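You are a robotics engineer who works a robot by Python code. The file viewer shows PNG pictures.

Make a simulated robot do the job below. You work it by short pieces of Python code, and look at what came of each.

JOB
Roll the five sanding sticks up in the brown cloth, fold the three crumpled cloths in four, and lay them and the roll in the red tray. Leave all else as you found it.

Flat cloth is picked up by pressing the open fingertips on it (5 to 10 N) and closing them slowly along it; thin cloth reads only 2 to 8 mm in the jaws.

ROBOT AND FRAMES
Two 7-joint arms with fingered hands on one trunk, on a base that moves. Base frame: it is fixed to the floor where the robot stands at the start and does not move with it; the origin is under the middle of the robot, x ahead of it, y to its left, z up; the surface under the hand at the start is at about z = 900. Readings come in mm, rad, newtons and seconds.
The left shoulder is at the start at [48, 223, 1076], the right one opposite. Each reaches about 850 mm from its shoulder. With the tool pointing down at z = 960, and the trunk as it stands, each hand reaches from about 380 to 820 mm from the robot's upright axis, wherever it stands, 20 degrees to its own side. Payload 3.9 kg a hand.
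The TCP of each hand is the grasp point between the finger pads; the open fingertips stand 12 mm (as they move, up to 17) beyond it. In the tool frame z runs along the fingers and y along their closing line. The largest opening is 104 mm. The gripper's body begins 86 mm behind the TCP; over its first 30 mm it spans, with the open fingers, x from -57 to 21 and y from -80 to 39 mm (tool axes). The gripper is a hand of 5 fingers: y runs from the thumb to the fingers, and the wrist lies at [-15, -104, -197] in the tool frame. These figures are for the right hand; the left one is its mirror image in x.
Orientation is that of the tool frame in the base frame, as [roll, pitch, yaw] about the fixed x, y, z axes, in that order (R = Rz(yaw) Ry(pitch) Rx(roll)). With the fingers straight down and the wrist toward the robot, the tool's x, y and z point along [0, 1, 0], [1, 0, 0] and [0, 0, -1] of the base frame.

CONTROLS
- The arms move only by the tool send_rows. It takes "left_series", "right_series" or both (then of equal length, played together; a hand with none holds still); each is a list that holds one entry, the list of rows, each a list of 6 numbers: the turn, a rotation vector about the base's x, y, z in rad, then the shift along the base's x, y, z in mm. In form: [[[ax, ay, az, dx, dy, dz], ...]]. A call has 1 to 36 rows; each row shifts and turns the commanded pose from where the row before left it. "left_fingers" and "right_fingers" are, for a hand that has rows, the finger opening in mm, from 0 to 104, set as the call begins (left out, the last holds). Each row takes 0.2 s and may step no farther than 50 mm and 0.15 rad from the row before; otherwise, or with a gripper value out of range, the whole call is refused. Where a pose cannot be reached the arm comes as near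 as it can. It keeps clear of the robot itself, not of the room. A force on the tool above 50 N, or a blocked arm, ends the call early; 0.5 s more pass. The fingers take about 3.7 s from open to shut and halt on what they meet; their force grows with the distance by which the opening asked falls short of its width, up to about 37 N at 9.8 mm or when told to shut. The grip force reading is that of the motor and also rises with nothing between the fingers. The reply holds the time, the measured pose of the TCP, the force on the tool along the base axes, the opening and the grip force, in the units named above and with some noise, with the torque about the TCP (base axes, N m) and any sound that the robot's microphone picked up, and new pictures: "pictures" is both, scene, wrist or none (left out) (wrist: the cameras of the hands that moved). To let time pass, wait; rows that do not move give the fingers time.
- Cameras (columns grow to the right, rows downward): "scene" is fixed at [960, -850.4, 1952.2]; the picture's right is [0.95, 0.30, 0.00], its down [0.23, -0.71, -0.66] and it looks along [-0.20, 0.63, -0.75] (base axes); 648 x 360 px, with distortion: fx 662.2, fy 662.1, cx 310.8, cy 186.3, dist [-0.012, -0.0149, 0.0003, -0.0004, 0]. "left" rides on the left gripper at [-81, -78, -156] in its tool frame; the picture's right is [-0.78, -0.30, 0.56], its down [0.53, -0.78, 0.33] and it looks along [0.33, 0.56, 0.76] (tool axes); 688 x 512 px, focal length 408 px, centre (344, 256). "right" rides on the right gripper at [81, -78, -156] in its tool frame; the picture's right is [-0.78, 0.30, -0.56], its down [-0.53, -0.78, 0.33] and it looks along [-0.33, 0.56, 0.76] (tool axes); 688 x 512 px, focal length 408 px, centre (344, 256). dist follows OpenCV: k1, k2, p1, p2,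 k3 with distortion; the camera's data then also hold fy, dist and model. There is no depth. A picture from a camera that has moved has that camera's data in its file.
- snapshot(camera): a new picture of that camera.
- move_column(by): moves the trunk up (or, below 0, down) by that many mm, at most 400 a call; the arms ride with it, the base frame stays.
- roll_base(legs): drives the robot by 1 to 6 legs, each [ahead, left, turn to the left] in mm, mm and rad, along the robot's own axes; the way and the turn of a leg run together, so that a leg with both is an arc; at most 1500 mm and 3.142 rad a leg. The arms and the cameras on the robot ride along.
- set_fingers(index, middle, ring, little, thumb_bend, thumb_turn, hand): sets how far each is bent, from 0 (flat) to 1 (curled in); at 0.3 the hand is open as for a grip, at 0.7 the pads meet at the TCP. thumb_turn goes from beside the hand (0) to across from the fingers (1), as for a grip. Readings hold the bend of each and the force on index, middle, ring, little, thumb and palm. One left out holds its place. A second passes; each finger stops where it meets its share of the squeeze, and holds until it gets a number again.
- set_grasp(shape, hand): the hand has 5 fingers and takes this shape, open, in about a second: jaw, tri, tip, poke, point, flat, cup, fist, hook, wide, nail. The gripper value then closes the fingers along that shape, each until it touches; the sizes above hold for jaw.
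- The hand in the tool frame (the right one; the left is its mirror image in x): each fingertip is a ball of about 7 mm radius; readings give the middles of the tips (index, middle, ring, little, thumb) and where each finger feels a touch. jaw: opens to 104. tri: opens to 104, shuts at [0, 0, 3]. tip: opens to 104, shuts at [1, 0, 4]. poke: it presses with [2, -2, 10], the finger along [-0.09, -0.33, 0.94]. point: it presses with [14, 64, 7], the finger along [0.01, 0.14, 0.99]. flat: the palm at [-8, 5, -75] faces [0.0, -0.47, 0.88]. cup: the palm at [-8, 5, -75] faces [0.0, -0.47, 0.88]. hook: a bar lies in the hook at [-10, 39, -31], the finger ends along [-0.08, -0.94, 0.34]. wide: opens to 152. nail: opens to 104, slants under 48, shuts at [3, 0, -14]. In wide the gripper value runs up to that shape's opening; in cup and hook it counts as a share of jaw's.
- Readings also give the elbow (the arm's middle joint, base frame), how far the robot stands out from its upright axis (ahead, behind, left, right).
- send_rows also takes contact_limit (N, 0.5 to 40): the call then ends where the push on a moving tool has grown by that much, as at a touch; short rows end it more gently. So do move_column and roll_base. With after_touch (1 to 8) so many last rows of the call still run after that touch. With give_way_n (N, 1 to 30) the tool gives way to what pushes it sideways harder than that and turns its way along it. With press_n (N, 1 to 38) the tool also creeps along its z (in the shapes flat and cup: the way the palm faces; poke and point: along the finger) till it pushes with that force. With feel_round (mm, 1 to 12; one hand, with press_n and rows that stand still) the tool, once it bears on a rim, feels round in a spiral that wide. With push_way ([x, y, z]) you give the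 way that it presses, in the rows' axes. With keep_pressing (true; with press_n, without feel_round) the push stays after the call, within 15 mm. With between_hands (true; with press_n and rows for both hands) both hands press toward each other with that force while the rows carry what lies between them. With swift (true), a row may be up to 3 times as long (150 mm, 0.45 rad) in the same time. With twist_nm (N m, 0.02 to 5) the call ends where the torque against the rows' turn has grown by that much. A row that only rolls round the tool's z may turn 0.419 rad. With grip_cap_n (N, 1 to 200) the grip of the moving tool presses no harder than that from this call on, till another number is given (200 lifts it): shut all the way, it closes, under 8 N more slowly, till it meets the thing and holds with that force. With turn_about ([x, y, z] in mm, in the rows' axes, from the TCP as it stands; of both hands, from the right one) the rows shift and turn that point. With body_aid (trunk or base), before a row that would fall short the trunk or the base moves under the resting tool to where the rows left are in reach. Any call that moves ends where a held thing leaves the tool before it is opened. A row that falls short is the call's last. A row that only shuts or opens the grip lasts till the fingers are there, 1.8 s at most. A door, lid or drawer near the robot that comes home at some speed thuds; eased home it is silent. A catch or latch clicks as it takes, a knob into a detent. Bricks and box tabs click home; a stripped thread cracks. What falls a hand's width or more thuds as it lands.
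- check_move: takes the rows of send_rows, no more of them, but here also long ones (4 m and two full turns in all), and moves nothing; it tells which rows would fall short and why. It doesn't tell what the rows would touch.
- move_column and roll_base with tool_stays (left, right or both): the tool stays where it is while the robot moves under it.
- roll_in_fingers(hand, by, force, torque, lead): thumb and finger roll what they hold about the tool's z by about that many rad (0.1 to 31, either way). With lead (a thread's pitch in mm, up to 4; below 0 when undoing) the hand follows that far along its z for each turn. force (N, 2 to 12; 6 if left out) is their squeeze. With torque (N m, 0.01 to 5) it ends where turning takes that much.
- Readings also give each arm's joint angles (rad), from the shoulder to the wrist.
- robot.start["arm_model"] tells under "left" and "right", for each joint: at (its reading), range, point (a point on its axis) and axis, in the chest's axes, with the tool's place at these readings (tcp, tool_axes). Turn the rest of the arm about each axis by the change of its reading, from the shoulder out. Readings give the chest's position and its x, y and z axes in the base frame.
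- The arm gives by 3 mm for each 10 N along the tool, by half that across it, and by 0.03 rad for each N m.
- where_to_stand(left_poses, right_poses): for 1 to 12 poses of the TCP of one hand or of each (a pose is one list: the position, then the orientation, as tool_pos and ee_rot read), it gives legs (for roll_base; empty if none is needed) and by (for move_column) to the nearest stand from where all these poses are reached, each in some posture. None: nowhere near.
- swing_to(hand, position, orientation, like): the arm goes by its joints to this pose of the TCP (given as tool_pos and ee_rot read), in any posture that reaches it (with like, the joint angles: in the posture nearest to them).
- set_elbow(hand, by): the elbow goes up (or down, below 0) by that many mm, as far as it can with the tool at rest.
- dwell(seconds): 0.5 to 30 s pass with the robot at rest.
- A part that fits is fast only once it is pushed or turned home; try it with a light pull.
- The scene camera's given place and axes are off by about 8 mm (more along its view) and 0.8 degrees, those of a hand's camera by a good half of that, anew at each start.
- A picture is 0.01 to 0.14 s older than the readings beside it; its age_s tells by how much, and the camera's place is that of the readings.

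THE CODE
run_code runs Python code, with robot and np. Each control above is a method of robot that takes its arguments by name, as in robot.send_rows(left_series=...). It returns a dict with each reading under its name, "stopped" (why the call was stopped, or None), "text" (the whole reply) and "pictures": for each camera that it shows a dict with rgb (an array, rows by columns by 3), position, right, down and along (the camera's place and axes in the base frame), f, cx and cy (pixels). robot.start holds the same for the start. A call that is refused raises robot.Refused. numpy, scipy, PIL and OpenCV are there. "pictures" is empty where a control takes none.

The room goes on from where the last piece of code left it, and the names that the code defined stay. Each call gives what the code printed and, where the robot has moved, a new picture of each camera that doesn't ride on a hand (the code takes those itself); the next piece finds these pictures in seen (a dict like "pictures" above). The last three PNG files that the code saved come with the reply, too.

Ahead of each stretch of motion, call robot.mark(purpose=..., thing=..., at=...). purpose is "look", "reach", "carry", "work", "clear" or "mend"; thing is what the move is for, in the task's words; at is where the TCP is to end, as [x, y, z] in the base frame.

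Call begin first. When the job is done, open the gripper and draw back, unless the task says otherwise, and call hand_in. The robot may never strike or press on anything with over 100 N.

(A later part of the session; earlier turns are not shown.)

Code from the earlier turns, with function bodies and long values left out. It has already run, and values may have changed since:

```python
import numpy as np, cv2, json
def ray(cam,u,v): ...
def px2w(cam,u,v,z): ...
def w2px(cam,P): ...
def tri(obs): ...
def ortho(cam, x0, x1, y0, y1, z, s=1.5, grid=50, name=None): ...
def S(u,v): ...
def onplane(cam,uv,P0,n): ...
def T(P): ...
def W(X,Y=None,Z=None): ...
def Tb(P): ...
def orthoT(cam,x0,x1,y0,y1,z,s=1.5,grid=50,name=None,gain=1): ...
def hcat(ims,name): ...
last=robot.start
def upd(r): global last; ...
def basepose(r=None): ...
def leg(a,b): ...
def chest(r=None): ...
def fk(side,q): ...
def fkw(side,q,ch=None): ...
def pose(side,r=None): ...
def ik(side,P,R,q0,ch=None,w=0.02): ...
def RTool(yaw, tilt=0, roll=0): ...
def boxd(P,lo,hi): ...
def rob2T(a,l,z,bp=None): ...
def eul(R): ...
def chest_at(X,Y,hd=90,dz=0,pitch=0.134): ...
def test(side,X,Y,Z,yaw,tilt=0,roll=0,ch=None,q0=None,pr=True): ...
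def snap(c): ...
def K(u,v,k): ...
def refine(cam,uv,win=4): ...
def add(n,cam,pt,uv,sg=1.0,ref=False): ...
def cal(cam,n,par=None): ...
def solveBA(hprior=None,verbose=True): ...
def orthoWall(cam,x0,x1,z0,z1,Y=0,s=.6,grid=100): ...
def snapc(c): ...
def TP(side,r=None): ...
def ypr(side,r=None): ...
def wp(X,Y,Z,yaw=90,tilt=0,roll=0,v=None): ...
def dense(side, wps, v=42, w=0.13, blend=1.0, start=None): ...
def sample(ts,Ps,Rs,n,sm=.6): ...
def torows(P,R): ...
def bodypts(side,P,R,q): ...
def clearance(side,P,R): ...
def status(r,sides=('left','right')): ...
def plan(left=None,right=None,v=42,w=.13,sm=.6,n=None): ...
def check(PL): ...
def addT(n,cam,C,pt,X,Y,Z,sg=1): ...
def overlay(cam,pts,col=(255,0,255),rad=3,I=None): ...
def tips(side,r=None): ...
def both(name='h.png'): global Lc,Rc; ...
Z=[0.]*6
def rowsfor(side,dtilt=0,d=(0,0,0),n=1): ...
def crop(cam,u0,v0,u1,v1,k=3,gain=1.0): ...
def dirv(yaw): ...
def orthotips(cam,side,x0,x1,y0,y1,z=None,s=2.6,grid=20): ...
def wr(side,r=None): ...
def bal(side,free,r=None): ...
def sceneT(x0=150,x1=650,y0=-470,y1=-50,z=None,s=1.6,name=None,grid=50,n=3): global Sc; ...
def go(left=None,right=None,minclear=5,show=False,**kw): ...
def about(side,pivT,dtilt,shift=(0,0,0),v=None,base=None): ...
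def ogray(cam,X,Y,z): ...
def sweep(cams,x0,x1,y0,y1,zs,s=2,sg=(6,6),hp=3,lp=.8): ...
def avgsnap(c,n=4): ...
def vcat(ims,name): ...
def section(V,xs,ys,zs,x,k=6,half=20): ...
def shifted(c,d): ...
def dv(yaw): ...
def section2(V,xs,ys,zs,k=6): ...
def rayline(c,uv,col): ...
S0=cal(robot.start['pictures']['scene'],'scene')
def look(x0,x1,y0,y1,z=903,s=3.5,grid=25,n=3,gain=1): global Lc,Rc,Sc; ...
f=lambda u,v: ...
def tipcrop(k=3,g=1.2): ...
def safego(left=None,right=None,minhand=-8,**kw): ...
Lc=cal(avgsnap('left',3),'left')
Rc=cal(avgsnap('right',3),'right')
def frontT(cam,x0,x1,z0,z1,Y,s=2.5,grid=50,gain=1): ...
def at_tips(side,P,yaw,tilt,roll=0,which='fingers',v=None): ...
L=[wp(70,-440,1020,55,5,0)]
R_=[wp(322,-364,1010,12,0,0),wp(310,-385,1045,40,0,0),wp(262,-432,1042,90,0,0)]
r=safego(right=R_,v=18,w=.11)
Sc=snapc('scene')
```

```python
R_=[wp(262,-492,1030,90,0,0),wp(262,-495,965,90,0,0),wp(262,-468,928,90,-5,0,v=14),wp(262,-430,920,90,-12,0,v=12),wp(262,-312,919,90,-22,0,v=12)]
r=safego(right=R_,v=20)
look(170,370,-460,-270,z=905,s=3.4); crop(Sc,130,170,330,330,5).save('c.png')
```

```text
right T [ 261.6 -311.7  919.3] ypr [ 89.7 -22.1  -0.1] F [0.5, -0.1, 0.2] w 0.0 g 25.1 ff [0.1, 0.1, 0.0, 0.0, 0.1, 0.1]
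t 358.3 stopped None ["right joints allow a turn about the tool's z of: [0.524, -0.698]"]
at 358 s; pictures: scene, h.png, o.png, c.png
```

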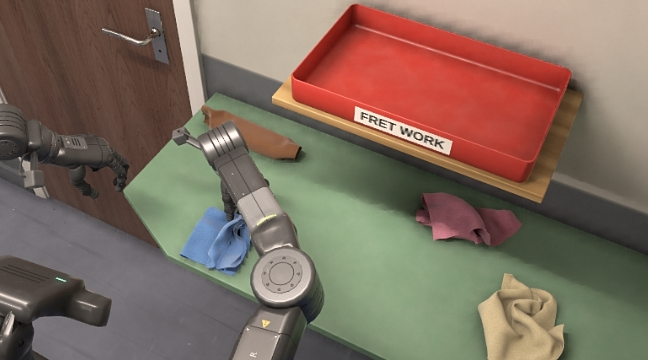

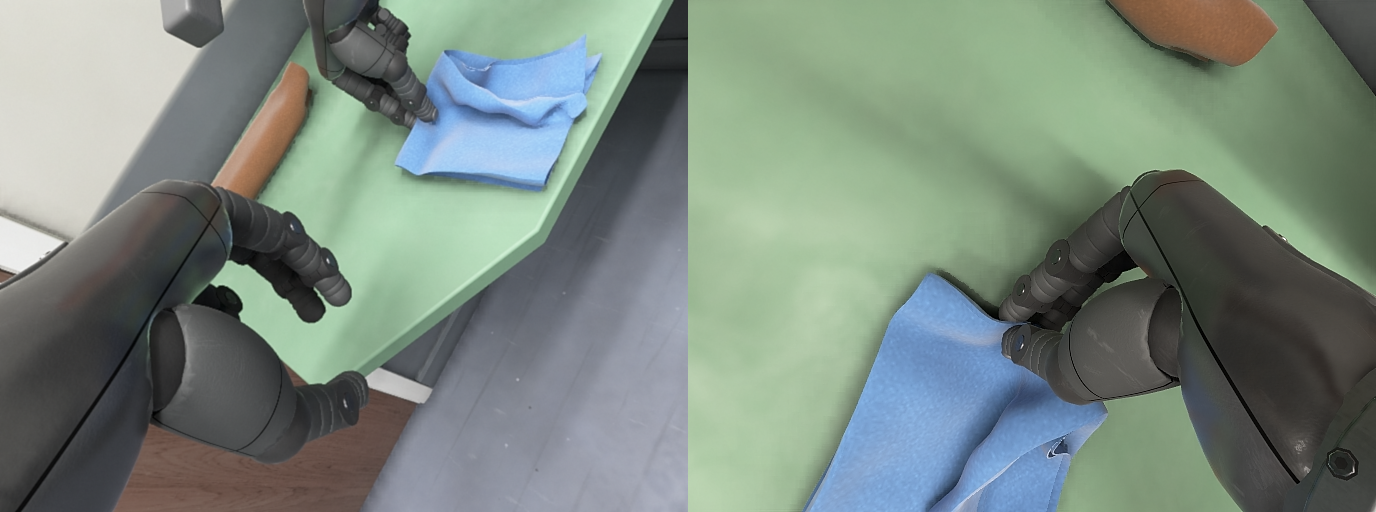

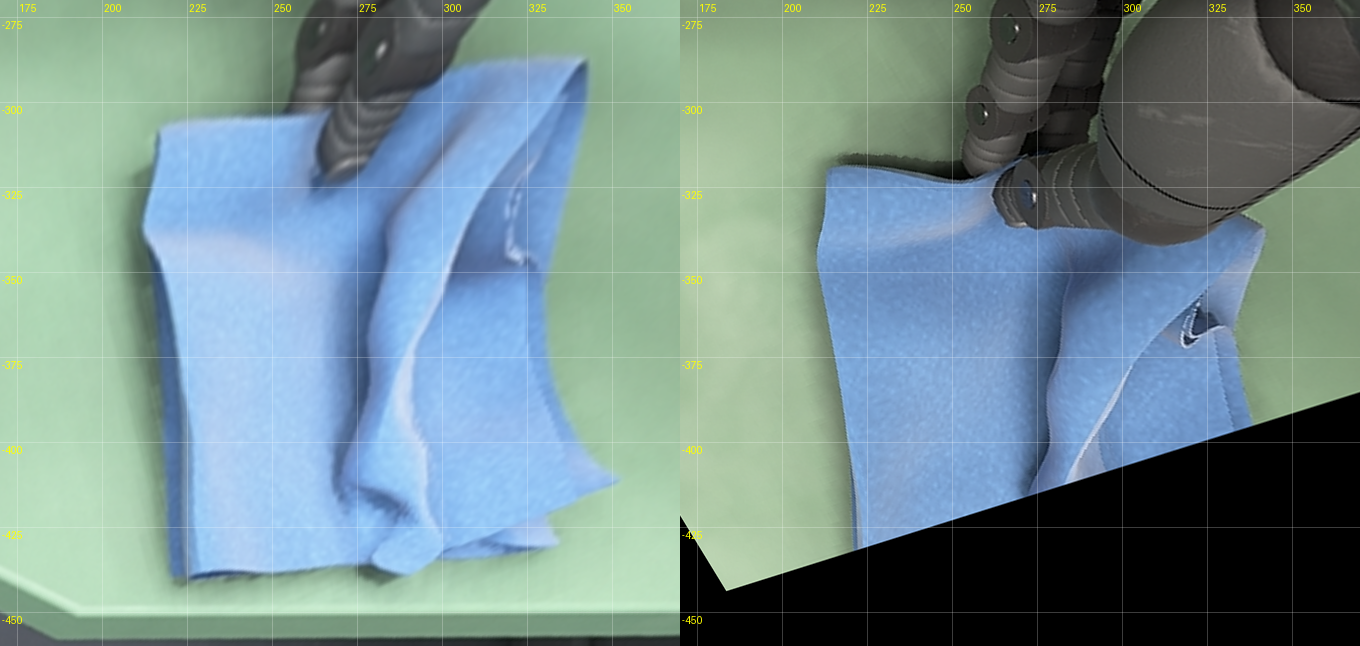

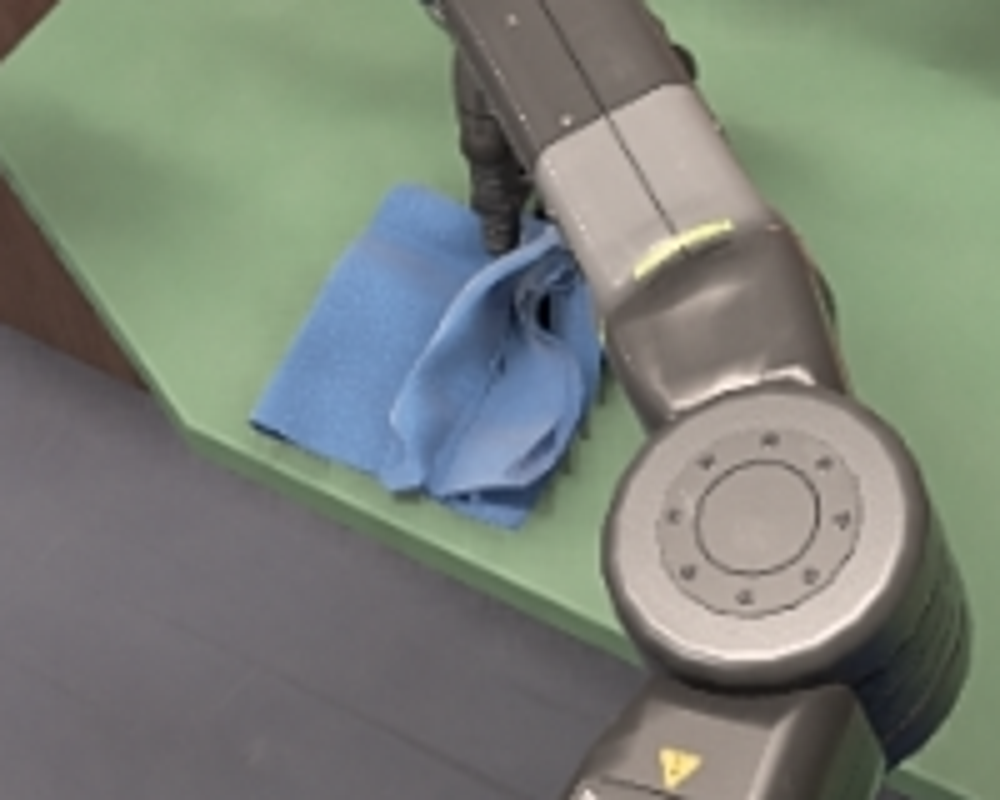

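```python
def handspheres(side,P,R,op=0):
    m=1 if side=='right' else -1; h=op/2
    S=[([0,-4-h,3],8),([0,-20-h*.9,-18],10),([0,-36-h*.6,-42],13),([-2,-42-h*.2,-72],24),
       ([0,3+h,4],16),([0,18+h*.8,-14],17),([0,33+h*.5,-40],18),([0,26+h*.2,-70],19),([-34,18,-62],24),
       ([0,10,-95],24),([-36,8,-95],24),([-17,-25,-110],42),([-15,-65,-155],42),([-15,-104,-197],48),([81,-78,-160],22),([50,-90,-180],10),([25,-98,-190],10)]
    C=np.array([s[0] for s in S],float)*[m,1,1]; return C@R.T+P,np.array([s[1] for s in S],float)
def handgap(PL,RL,opl,PR,RR,opr):
    a,ra=handspheres('left',PL,RL,opl); b,rb=handspheres('right',PR,RR,opr)
    D=np.linalg.norm(a[:,None]-b[None],axis=2)-ra[:,None]-rb[None]; i=np.unravel_index(D.argmin(),D.shape); return round(float(D.min()),1),i
PRh=pose('right')[0]; out=[]
import itertools
for ry,rt,rr in ((90,-22,0),(90,-30,15),(100,-30,20),(80,-30,15),(90,-22,20)):
    q,e,er=test('right',262,-312,919,ry,rt,rr,pr=False)
    if e>1: print('r no',ry,rt,rr); continue
    for ly,lt,lr in itertools.product((35,45,60,75),(15,25,32),(0,-15)):
        g=1e9; ok=True; low=1e9
        for X in (235,262,290,320,345):
            P,R,_=at_tips('left',(X,-410,914),ly,lt,lr,'thumb'); g=min(g,handgap(P,R,30,PRh,RTool(ry,rt,rr),0)[0])
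            c,rad=handspheres('left',P,R,30); low=min(low,(c[1:,2]-rad[1:]).min())
            if X in (235,345):
                q,e,er=ik('left',P,R,last['left_joint angles']); ok&=e+200*er<1.5
        if ok: out.append((g,(ry,rt,rr),(ly,lt,lr),round(low)))
out.sort(reverse=True)
for o in out[:8]: print(o)
print([o for o in out if o[1]==(90,-22,0)][:6])
```

```text
(29.7, (100, -30, 20), (60, 32, 0), 916)
(28.3, (90, -30, 15), (60, 32, 0), 916)
(28.0, (100, -30, 20), (45, 32, 0), 916)
(25.6, (90, -30, 15), (45, 32, 0), 916)
(25.3, (80, -30, 15), (60, 32, 0), 916)
(25.1, (100, -30, 20), (35, 32, 0), 916)
(24.6, (100, -30, 20), (60, 25, 0), 915)
(22.9, (90, -30, 15), (60, 25, 0), 915)
[(20.7, (90, -22, 0), (60, 32, 0), 916), (14.5, (90, -22, 0), (45, 32, 0), 916), (13.4, (90, -22, 0), (60, 25, 0), 915), (12.5, (90, -22, 0), (60, 32, -15), 916), (11.3, (90, -22, 0), (35, 32, 0), 916), (11.1, (90, -22, 0), (75, 25, 0), 915)]
at 358 s; pictures: none, as the robot has not moved
```

```python
def finegap(PL,opl=None,opr=None):
    n=len(next(iter(PL.values()))[0]); g=(1e9,)
    opl=last['left_width'] if opl is None else opl; opr=last['right_width'] if opr is None else opr
    for i in range(n):
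        A={s:((PL[s][0][i],PL[s][1][i].as_matrix()) if s in PL else pose(s)) for s in ('left','right')}
        g=min(g,(*handgap(*A['left'],opl,*A['right'],opr),i))
    return g
def sgo(left=None,right=None,mingap=6,**kw):
    PL=plan(left,right,kw.get('v',42),kw.get('w',.13),kw.get('sm',.6),kw.get('n')); Bs={}
    for s,(P,R) in PL.items():
        c,e,q,B=clearance(s,P,R); Bs[s]=B
        if e>8: raise RuntimeError(('unreachable',s,e,q.round(2)))
    n=len(next(iter(Bs.values())))
    for s in ('left','right'):
        if s not in Bs: p,R=pose(s); Bs[s]=[bodypts(s,p,R,np.array(last[s+'_joint angles']))]*n
    arm=lambda k:k.startswith(('fore','elbow'))
    d=min((round(float(np.linalg.norm(a[0]-b[0])-a[1]-b[1])),k1,k2,i) for i in range(n) for k1,a in Bs['left'][i].items() for k2,b in Bs['right'][i].items() if arm(k1) or arm(k2))
    g=finegap(PL,max(kw.get('lf') or 0,last['left_width']),max(kw.get('rf') or 0,last['right_width']))
    if d[0]<0 or g[0]<mingap: raise RuntimeError(('hands too close',d,g))
    if n<=36:
        t=robot.check_move(**{s+'_series':[torows(P,R)] for s,(P,R) in PL.items()})['text']
        if 'every row is in reach' not in t: raise RuntimeError(t[:500])
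    r=go(left=left,right=right,**kw)
    if kw.get('quiet') and (r['stopped'] or 'leant' in r['text']): status(r)
    if 'leant' in r['text']: raise RuntimeError('leant on something')
    return r
robot.mark(purpose='work',thing='blue cloth',at=W(360,-395,925).tolist())
th=lambda X,Y,Zz,yaw=52,t=28,v=None: at_tips('left',(X,Y,Zz),yaw,t,0,'thumb',v)
L=[th(205,-425,950),th(236,-412,915,v=18),th(290,-410,914,v=11),th(352,-408,912,v=11),th(362,-430,945,v=15)]
r=sgo(left=L,v=28,sm=.4)
look(170,370,-460,-270,z=905,s=3.4); crop(Sc,130,170,330,330,5).save('c.png')
```

```text
left T [ 373.5 -414.1  959. ] ypr [51.8 28.   0.3] F [-1.5, 0.6, -1.3] w 30.0 g 0.1 ff [0.0, 0.1, 0.0, 0.0, 0.0, 0.0]
t 363.3 stopped None ["left joints allow a turn about the tool's z of: [0.698, -1.92]"]
at 363 s; pictures: scene, h.png, o.png, c.png
```

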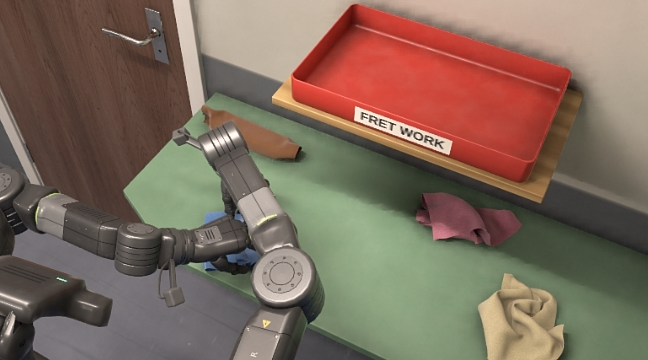

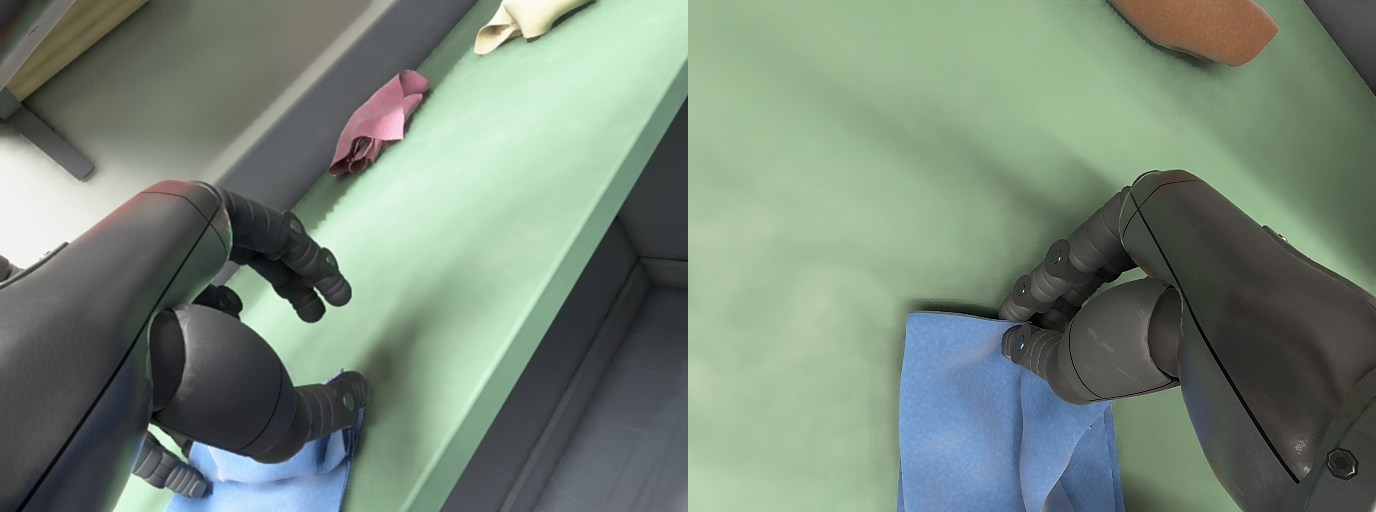

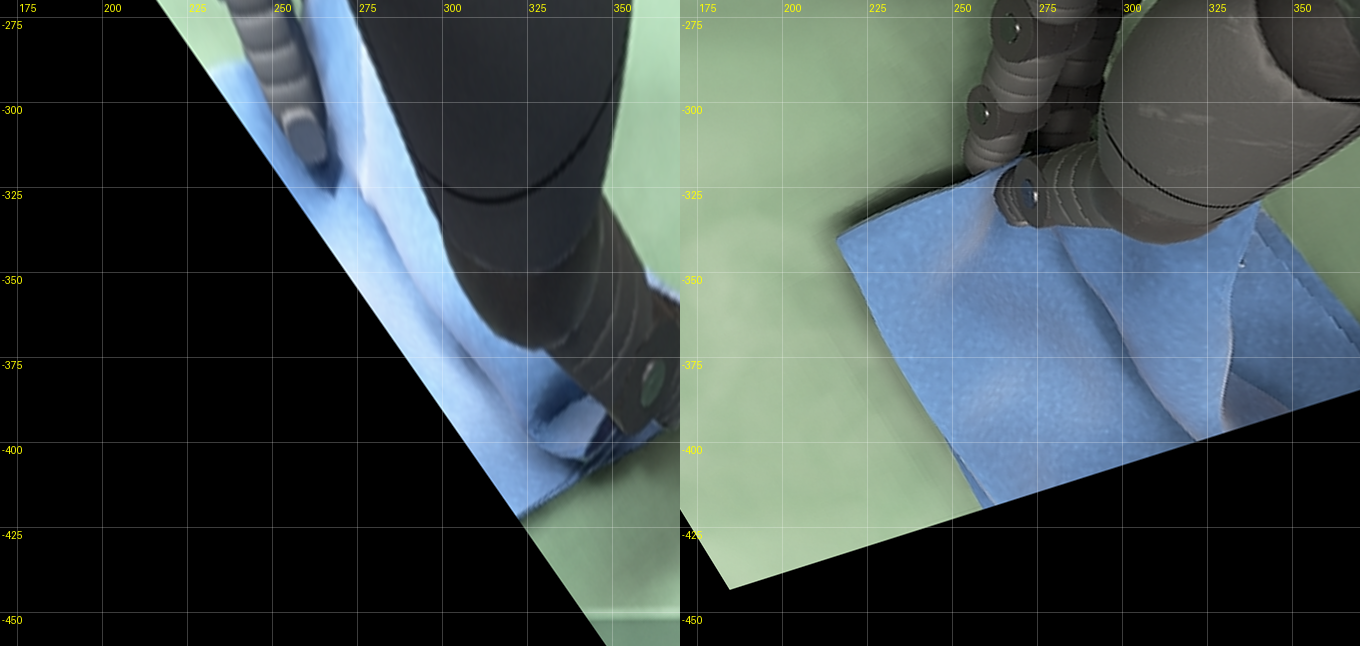

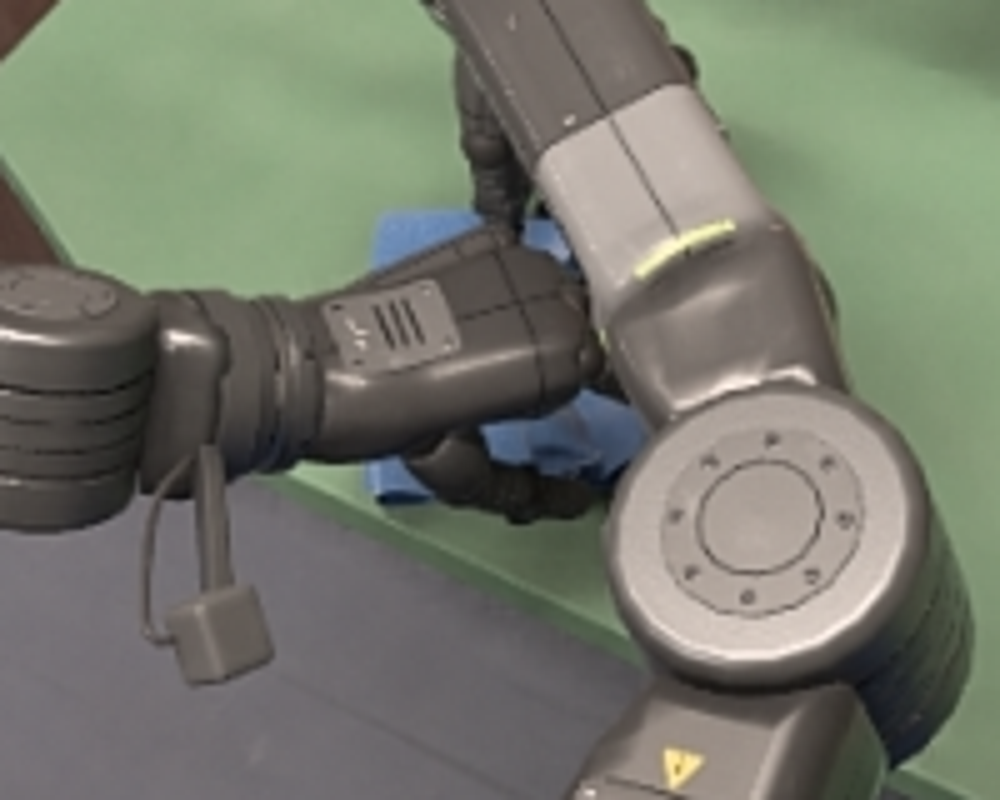

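```python
robot.mark(purpose='clear',thing='blue cloth',at=W(400,-370,1010).tolist())
r=sgo(left=[wp(310,-445,975,56,26,0),wp(215,-450,990,66,18,0)],right=[wp(262,-310,925,90,-18,0)],rf=32,v=26,quiet=True)
r=sgo(left=[wp(170,-420,1005,78,6,0)],right=[wp(266,-308,965,90,-10,0),wp(400,-370,1005,100,2,0)],v=26)
look(190,410,-460,-270,z=905,s=3.1); crop(Sc,150,170,330,330,5).save('c.png')
```

```text
left T [ 170.7 -420.2 1004.6] ypr [77.7  6.1 -0.3] F [-0.8, 0.4, -1.0] w 30.0 g 0.0 ff [0.0, 0.0, 0.0, 0.1, 0.1, 0.0]
right T [ 400.3 -370.  1004.9] ypr [100.1   1.9  -0.3] F [0.1, 0.2, -0.2] w 34.4 g 0.0 ff [0.0, 0.0, 0.1, 0.0, 0.1, 0.0]
t 367.9 stopped None ["left joints allow a turn about the tool's z of: [0.524, -5.585]", "right joints allow a turn about the tool's z of: [2.443, -0.698]"]
at 368 s; pictures: scene, h.png, o.png, c.png
```

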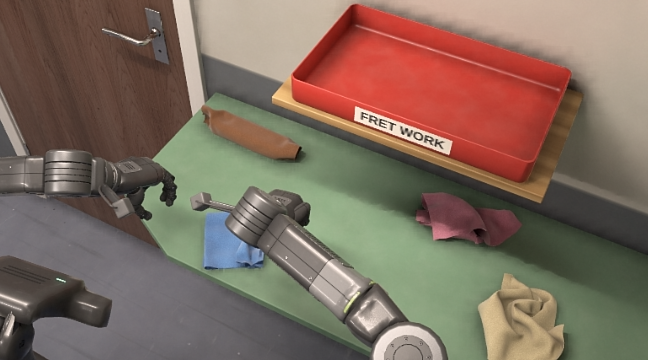

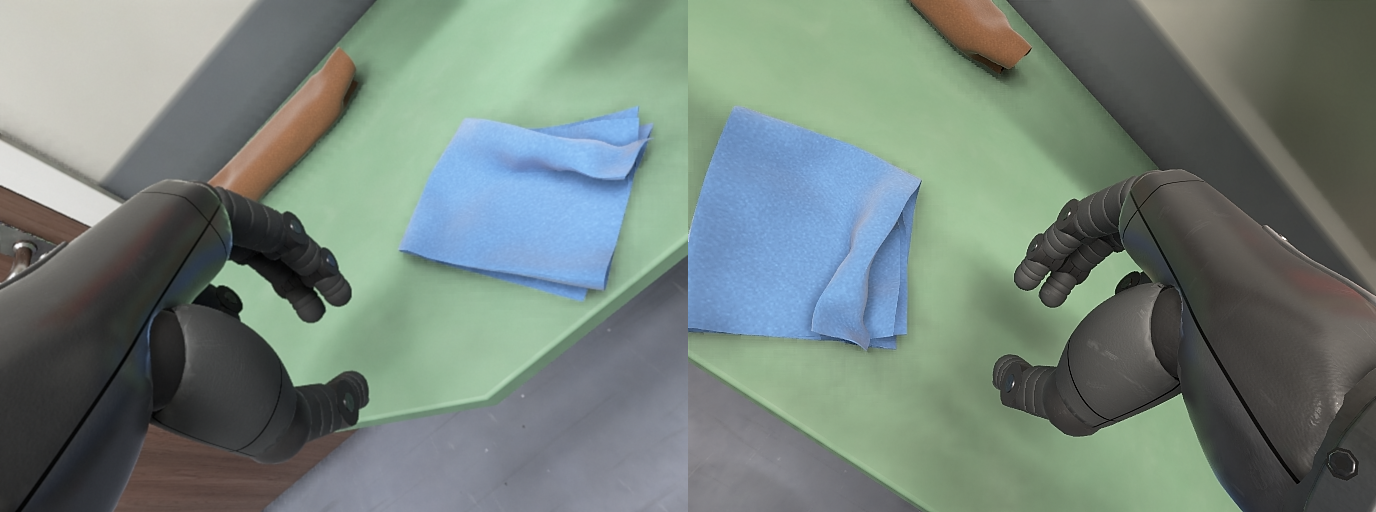

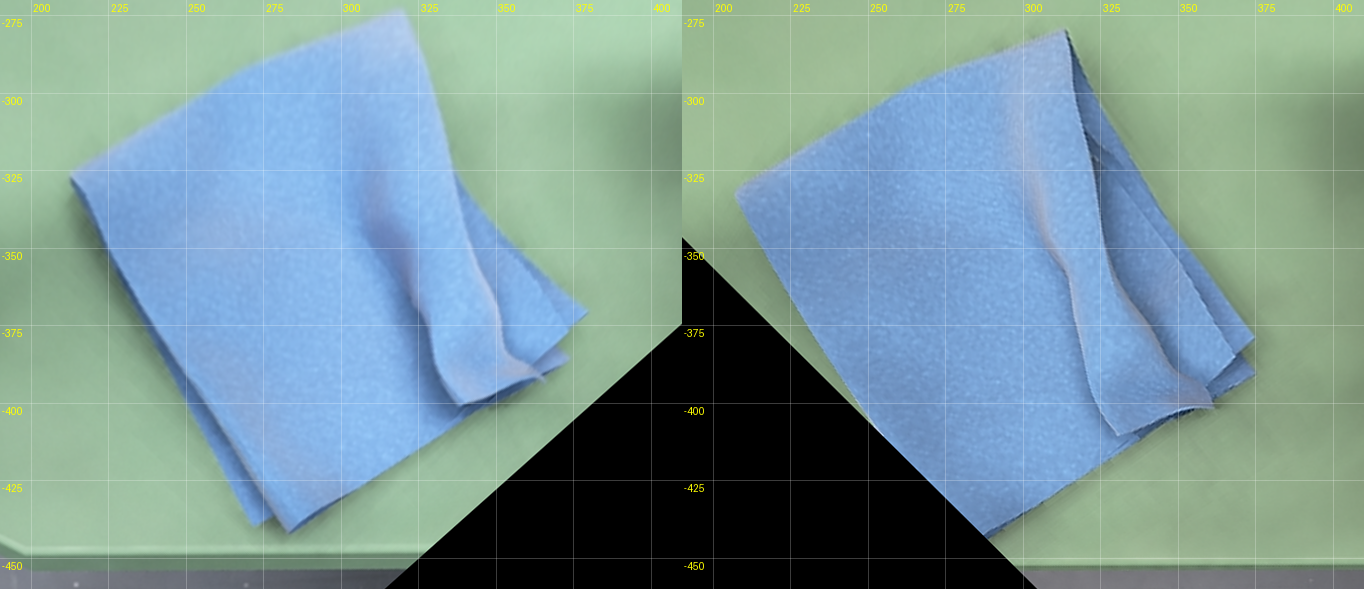

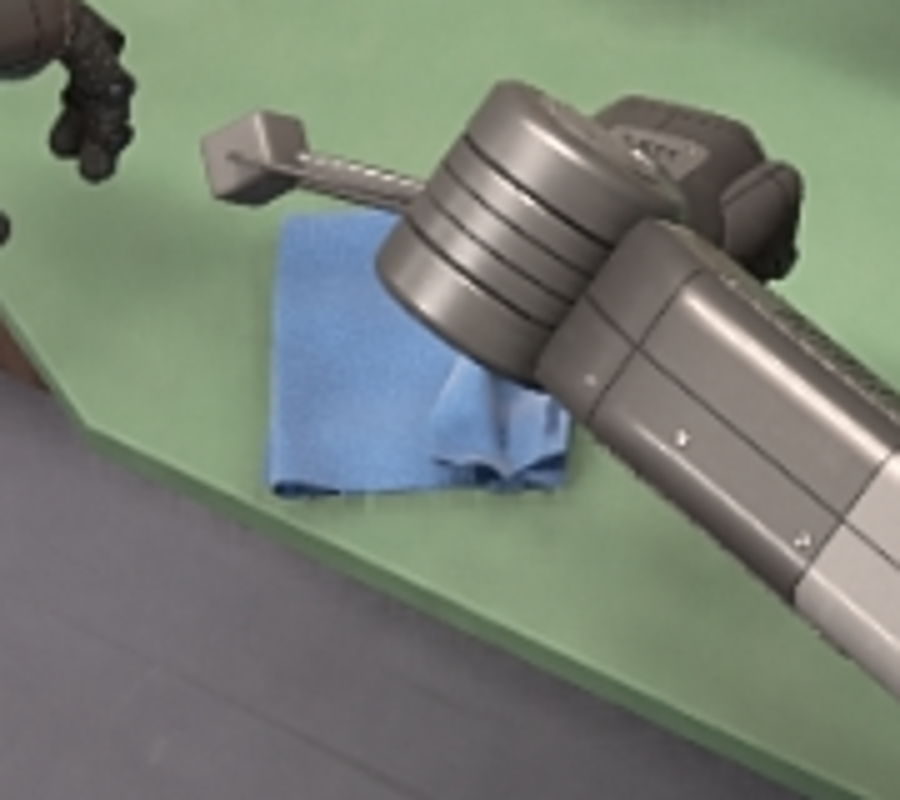

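```python
robot.mark(purpose='reach',thing='pink cloth',at=W(634,-150,915).tolist())
r=sgo(left=[wp(380,-380,1020,58,12,0)],right=[wp(560,-290,990,97,14,0),wp(640,-205,968,92,14,0)],rf=34)
look(540,800,-200,0,z=915,s=4,gain=1.25)
crop(Rc,60,60,460,400,3,1.3).save('c.png')
```

```text
left T [ 378.7 -380.9 1020.2] ypr [58.3 12.   0.3] F [-1.1, 0.5, -1.2] w 30.0 g 0.1 ff [0.0, 0.1, 0.1, 0.1, 0.1, 0.1]
right T [ 639.3 -204.7  968.1] ypr [92.  14.2 -0.1] F [0.4, 0.1, -0.3] w 35.5 g 0.0 ff [0.1, 0.1, 0.0, 0.0, 0.0, 0.1]
t 371.0 stopped None ["left joints allow a turn about the tool's z of: [0.524, -5.934]", "right joints allow a turn about the tool's z of: [1.92, -0.175]"]
at 371 s; pictures: scene, h.png, c.png
```

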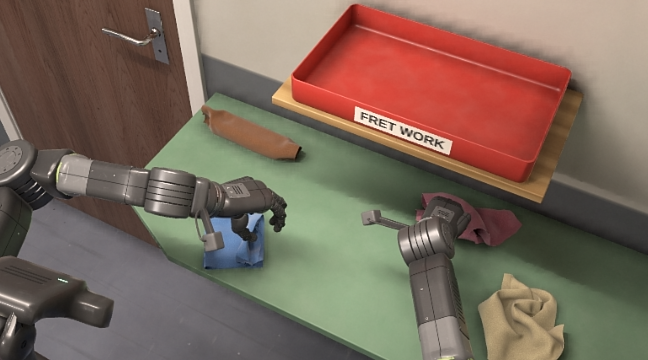

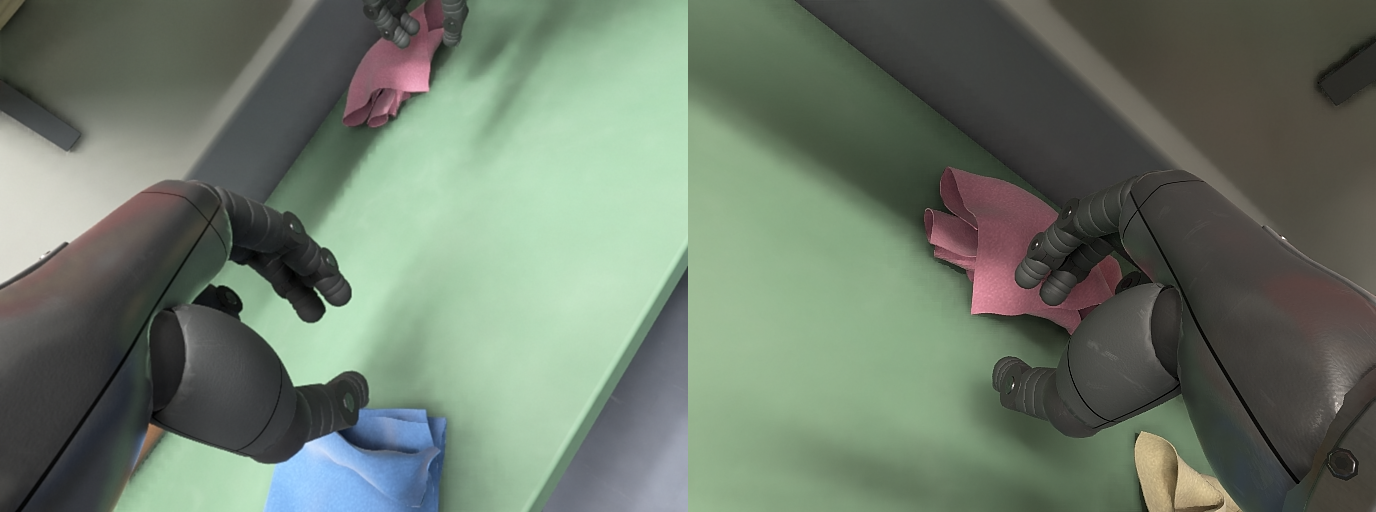

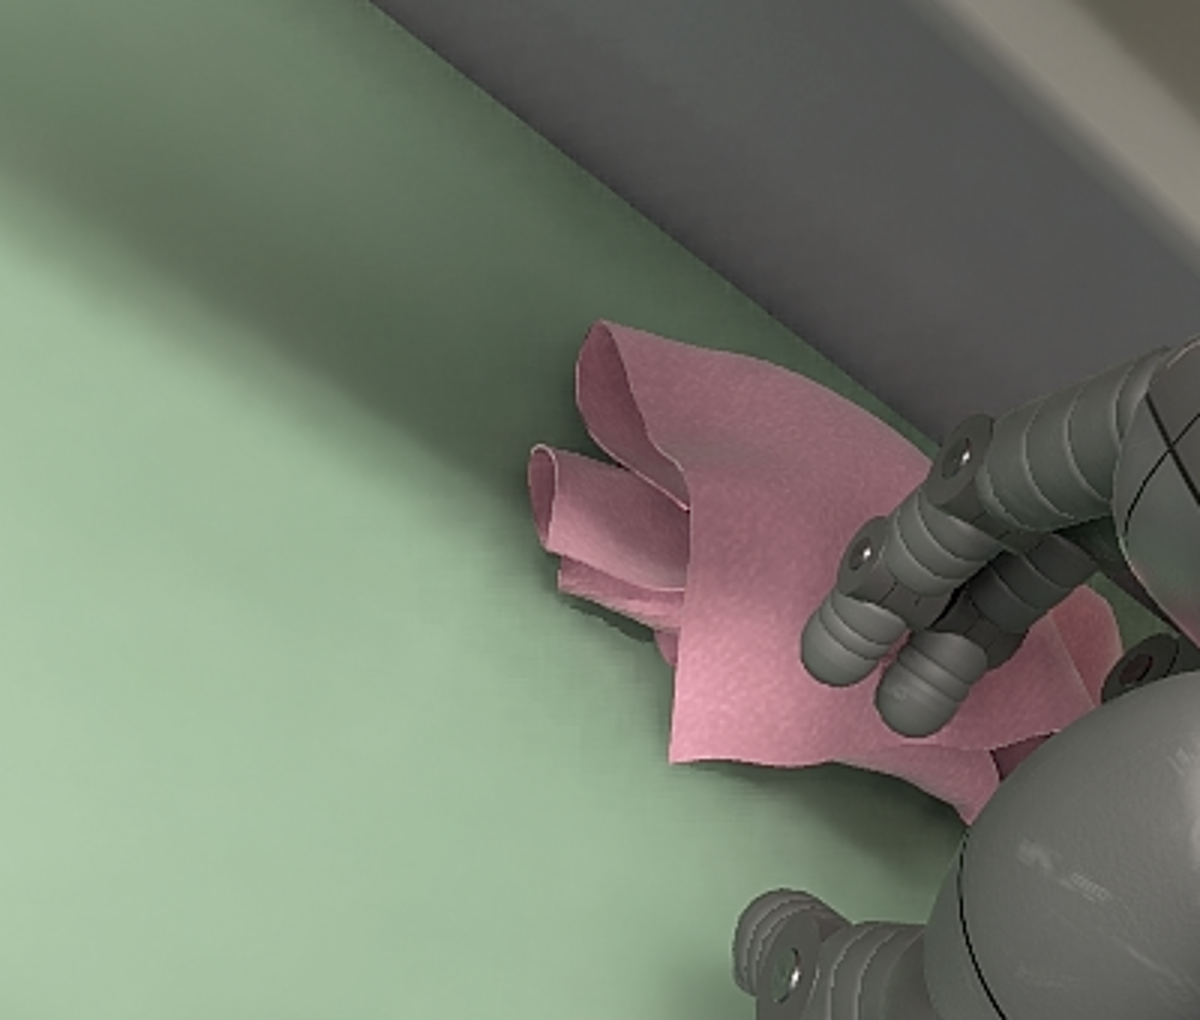

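```python
hcat([crop(Lc,320,10,470,140,5,1.3),crop(Rc,210,150,440,350,3.25,1.3)],'c.png')
print(Tb(tri([(Lc,428.5,92),(Rc,283.5,314)])[0]),tri([(Lc,428.5,92),(Rc,283.5,314)])[1])
uvS=w2px(S0,W(633.5,-170,906)); print(uvS, Tb(tri([(S0,*uvS),(Rc,283.5,314)])[0]))
a=orthoT(Rc,550,730,-200,-30,905,s=3.3,grid=10,gain=1.3); b=orthoT(Lc,550,730,-200,-30,905,s=3.3,grid=10,gain=1.3)
hcat([a,b],'o.png')
```

```text
[ 637.82549178 -167.73974791  897.04391492] [np.float64(1.6357813950266447), np.float64(1.635781395026554)]
[432.92466604 239.32942987] [ 634.41016162 -176.54183248  910.59236501]
at 371 s; pictures: c.png, o.png
```

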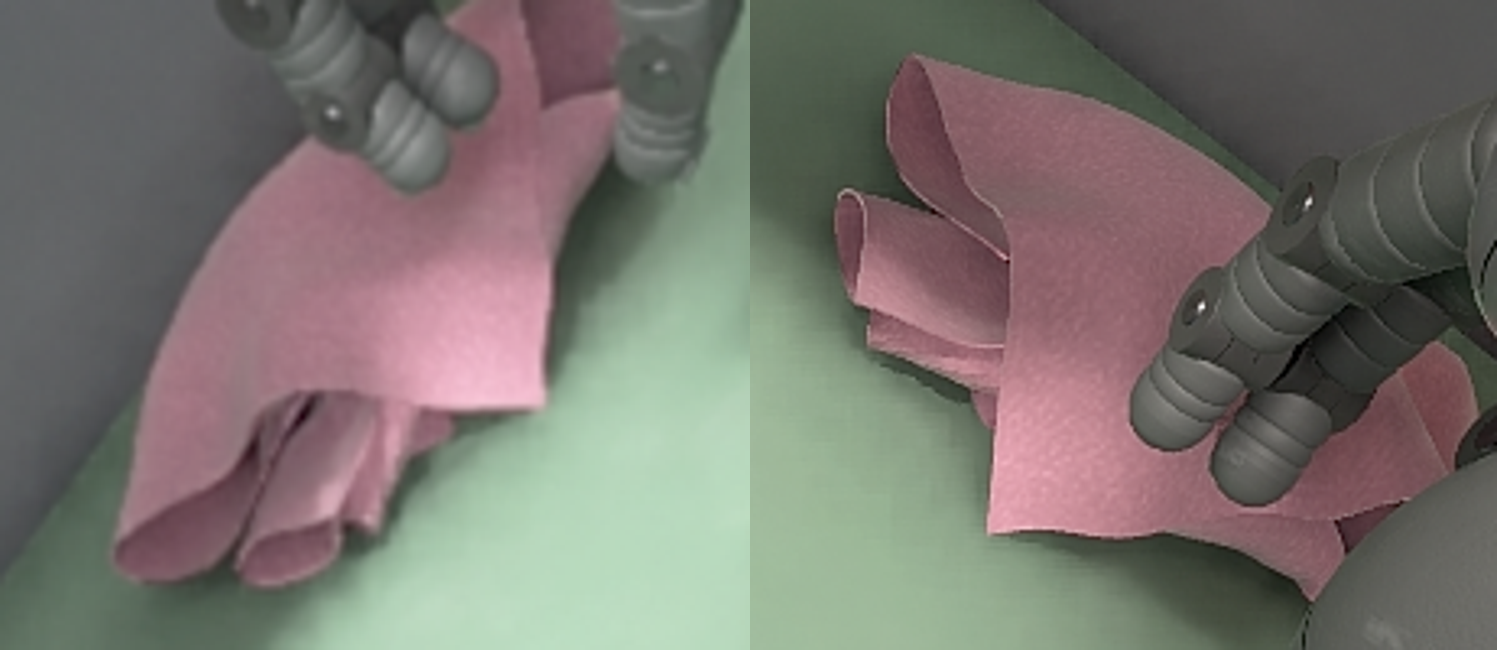

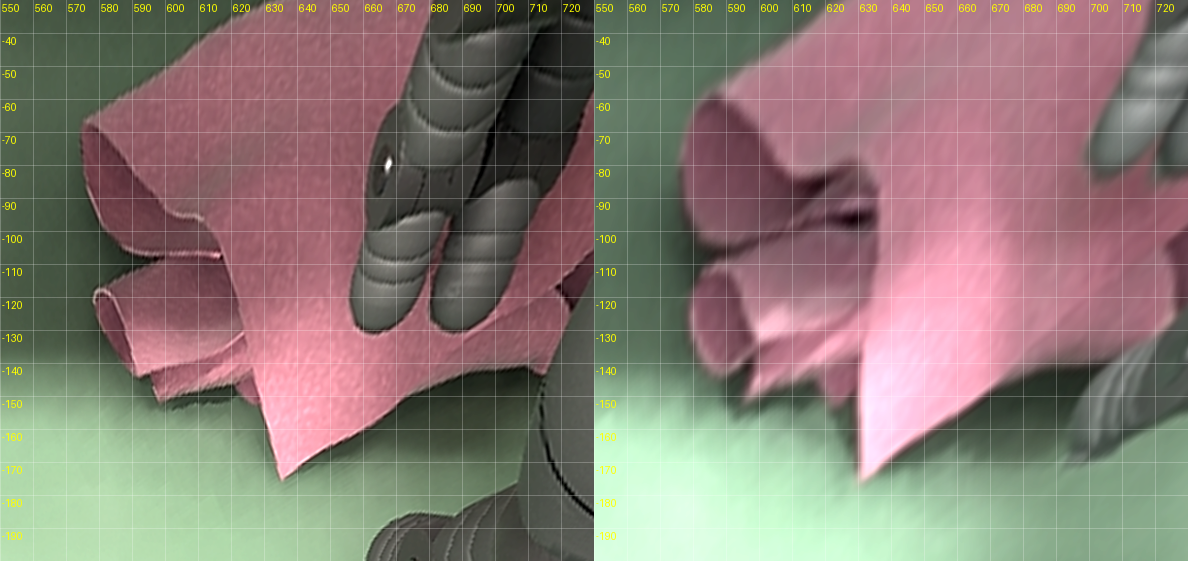

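```python
thr=lambda X,Y,Zz,yaw=88,t=30,v=None: at_tips('right',(X,Y,Zz),yaw,t,0,'thumb',v)
r=sgo(right=[thr(638,-185,935,88,26),thr(638,-166,912.5,88,30)],v=12,quiet=True)
r=upd(robot.send_rows(right_series=[[Z]*2],press_n=4,push_way=[0,0,-1])); status(r,['right']); print(Tb(tips('right')).round(1))
both('h0.png')
robot.mark(purpose='work',thing='pink cloth',at=W(600,-250,925).tolist())
r=upd(robot.send_rows(right_series=[rowsfor('right',0,(-30,-100,0),8)],press_n=4,push_way=[0,0,-1])); status(r,['right']); print(Tb(tips('right')).round(1))
both('h.png'); sceneT(480,850,-350,0,s=2.6,name='s.png')
```

```text
right T [ 638.8 -145.8  924.3] ypr [87.7 30.   0.5] F [0.5, 0.0, 0.0] w 35.5 g 0.1 ff [0.0, 0.0, 0.0, 0.1, 0.0, 0.0]
t 374.1 stopped None ["right joints allow a turn about the tool's z of: [1.92, -0.349]"]
[[ 632.3 -123.   933.2]
 [ 648.4 -122.7  931.9]
 [ 662.9 -180.8  968.6]
 [ 674.6 -186.3  972.9]
 [ 637.9 -166.5  909.3]]
right T [ 609.2 -246.   923.4] ypr [87.8 30.2  0.4] F [1.3, 0.9, 6.3] w 35.2 g 0.0 ff [0.0, 0.0, 0.1, 0.1, 6.1, 0.1]
t 376.2 stopped None ["right joints allow a turn about the tool's z of: [6.109, -0.698]"]
[[ 602.6 -223.3  932.4]
 [ 618.7 -223.   931.2]
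 [ 633.2 -281.2  967.6]
 [ 644.9 -286.7  972. ]
 [ 608.2 -265.4  908.6]]
at 376 s; pictures: scene, h0.png, h.png, s.png
```

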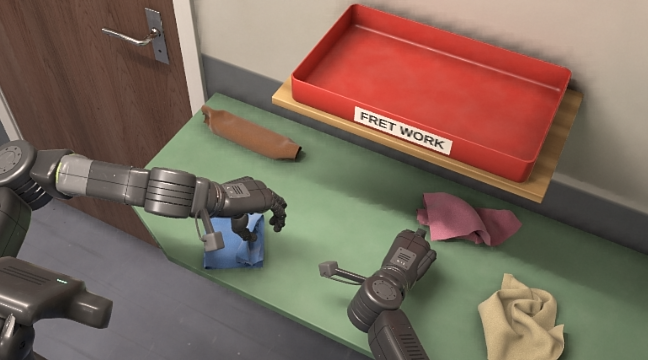

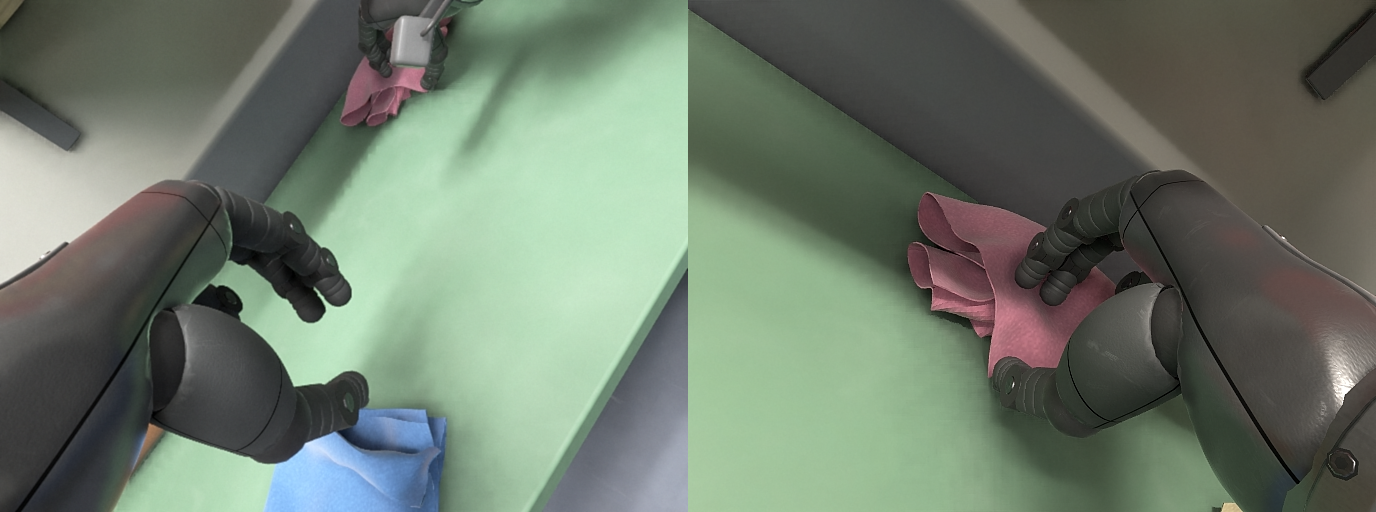

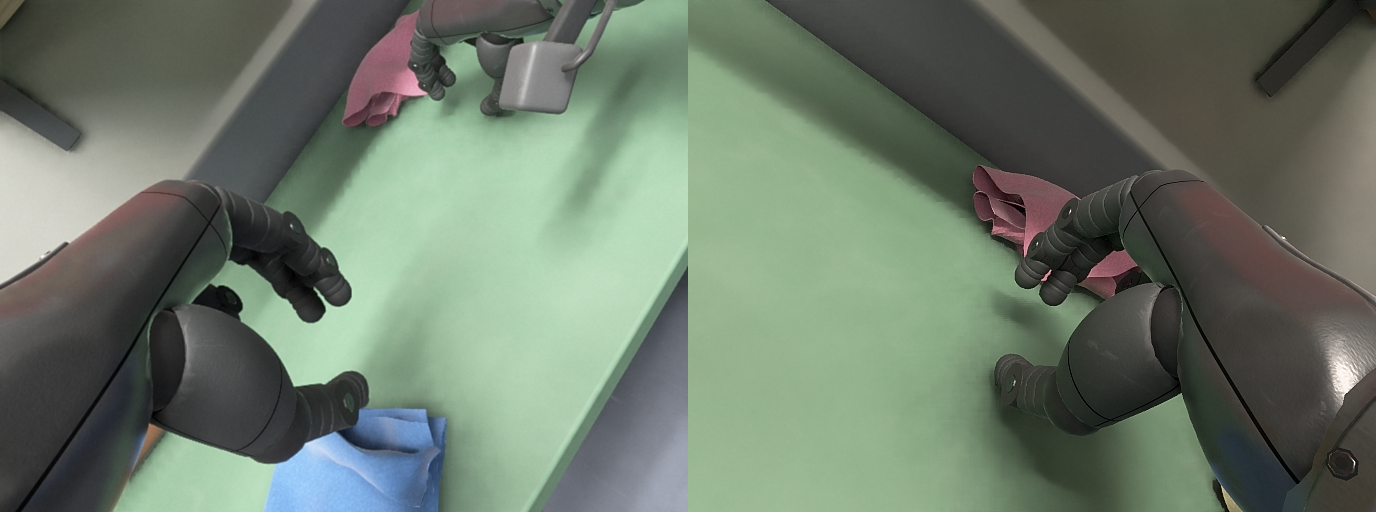

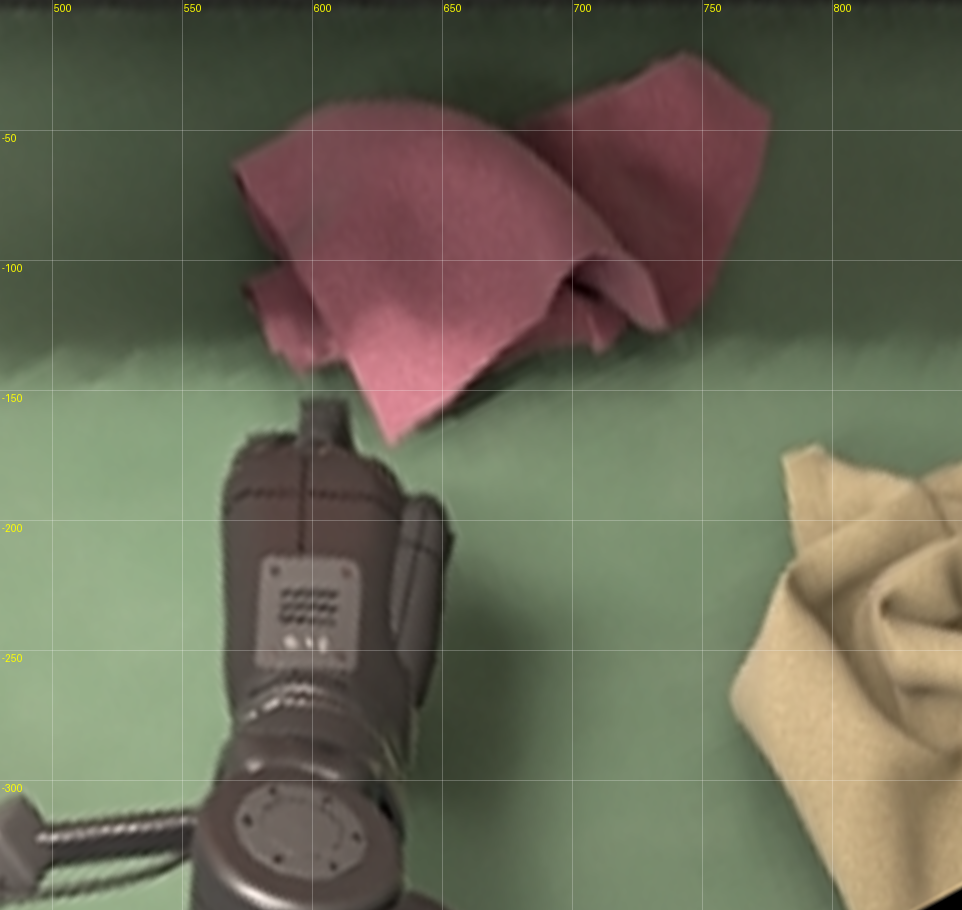

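```python
robot.mark(purpose='mend',thing='pink cloth',at=W(640,-180,914).tolist())
fr=lambda X,Y,Zz,yaw=86,t=-6,v=None: at_tips('right',(X,Y,Zz),yaw,t,0,'fingers',v)
r=sgo(right=[fr(615,-210,955,87,15),fr(640,-152,950,85,0),fr(640,-155,928,84,-6,v=10),fr(640,-158,911,84,-6,v=7)],v=22,quiet=True)
r=upd(robot.send_rows(right_series=[[Z]*3],press_n=6,push_way=[0,0,-1])); status(r,['right']); print(Tb(tips('right')).round(1))
both('h.png'); hcat([crop(Lc,320,0,470,140,4.6,1.3),crop(Rc,210,170,440,400,2.8,1.3)],'c.png')
```

```text
right T [ 636.8 -180.5  914.6] ypr [84.  -5.5 -0.1] F [0.9, 0.5, 5.3] w 33.0 g 0.0 ff [0.1, 0.1, 0.0, 0.0, 0.0, 0.1]
t 380.0 stopped None ["right joints allow a turn about the tool's z of: [1.047, -0.175]"]
[[ 630.3 -156.7  908.8]
 [ 647.9 -158.   907.3]
 [ 661.3 -185.   970.7]
 [ 672.9 -187.8  977.3]
 [ 634.4 -205.9  913.8]]
at 380 s; pictures: scene, h.png, c.png
```

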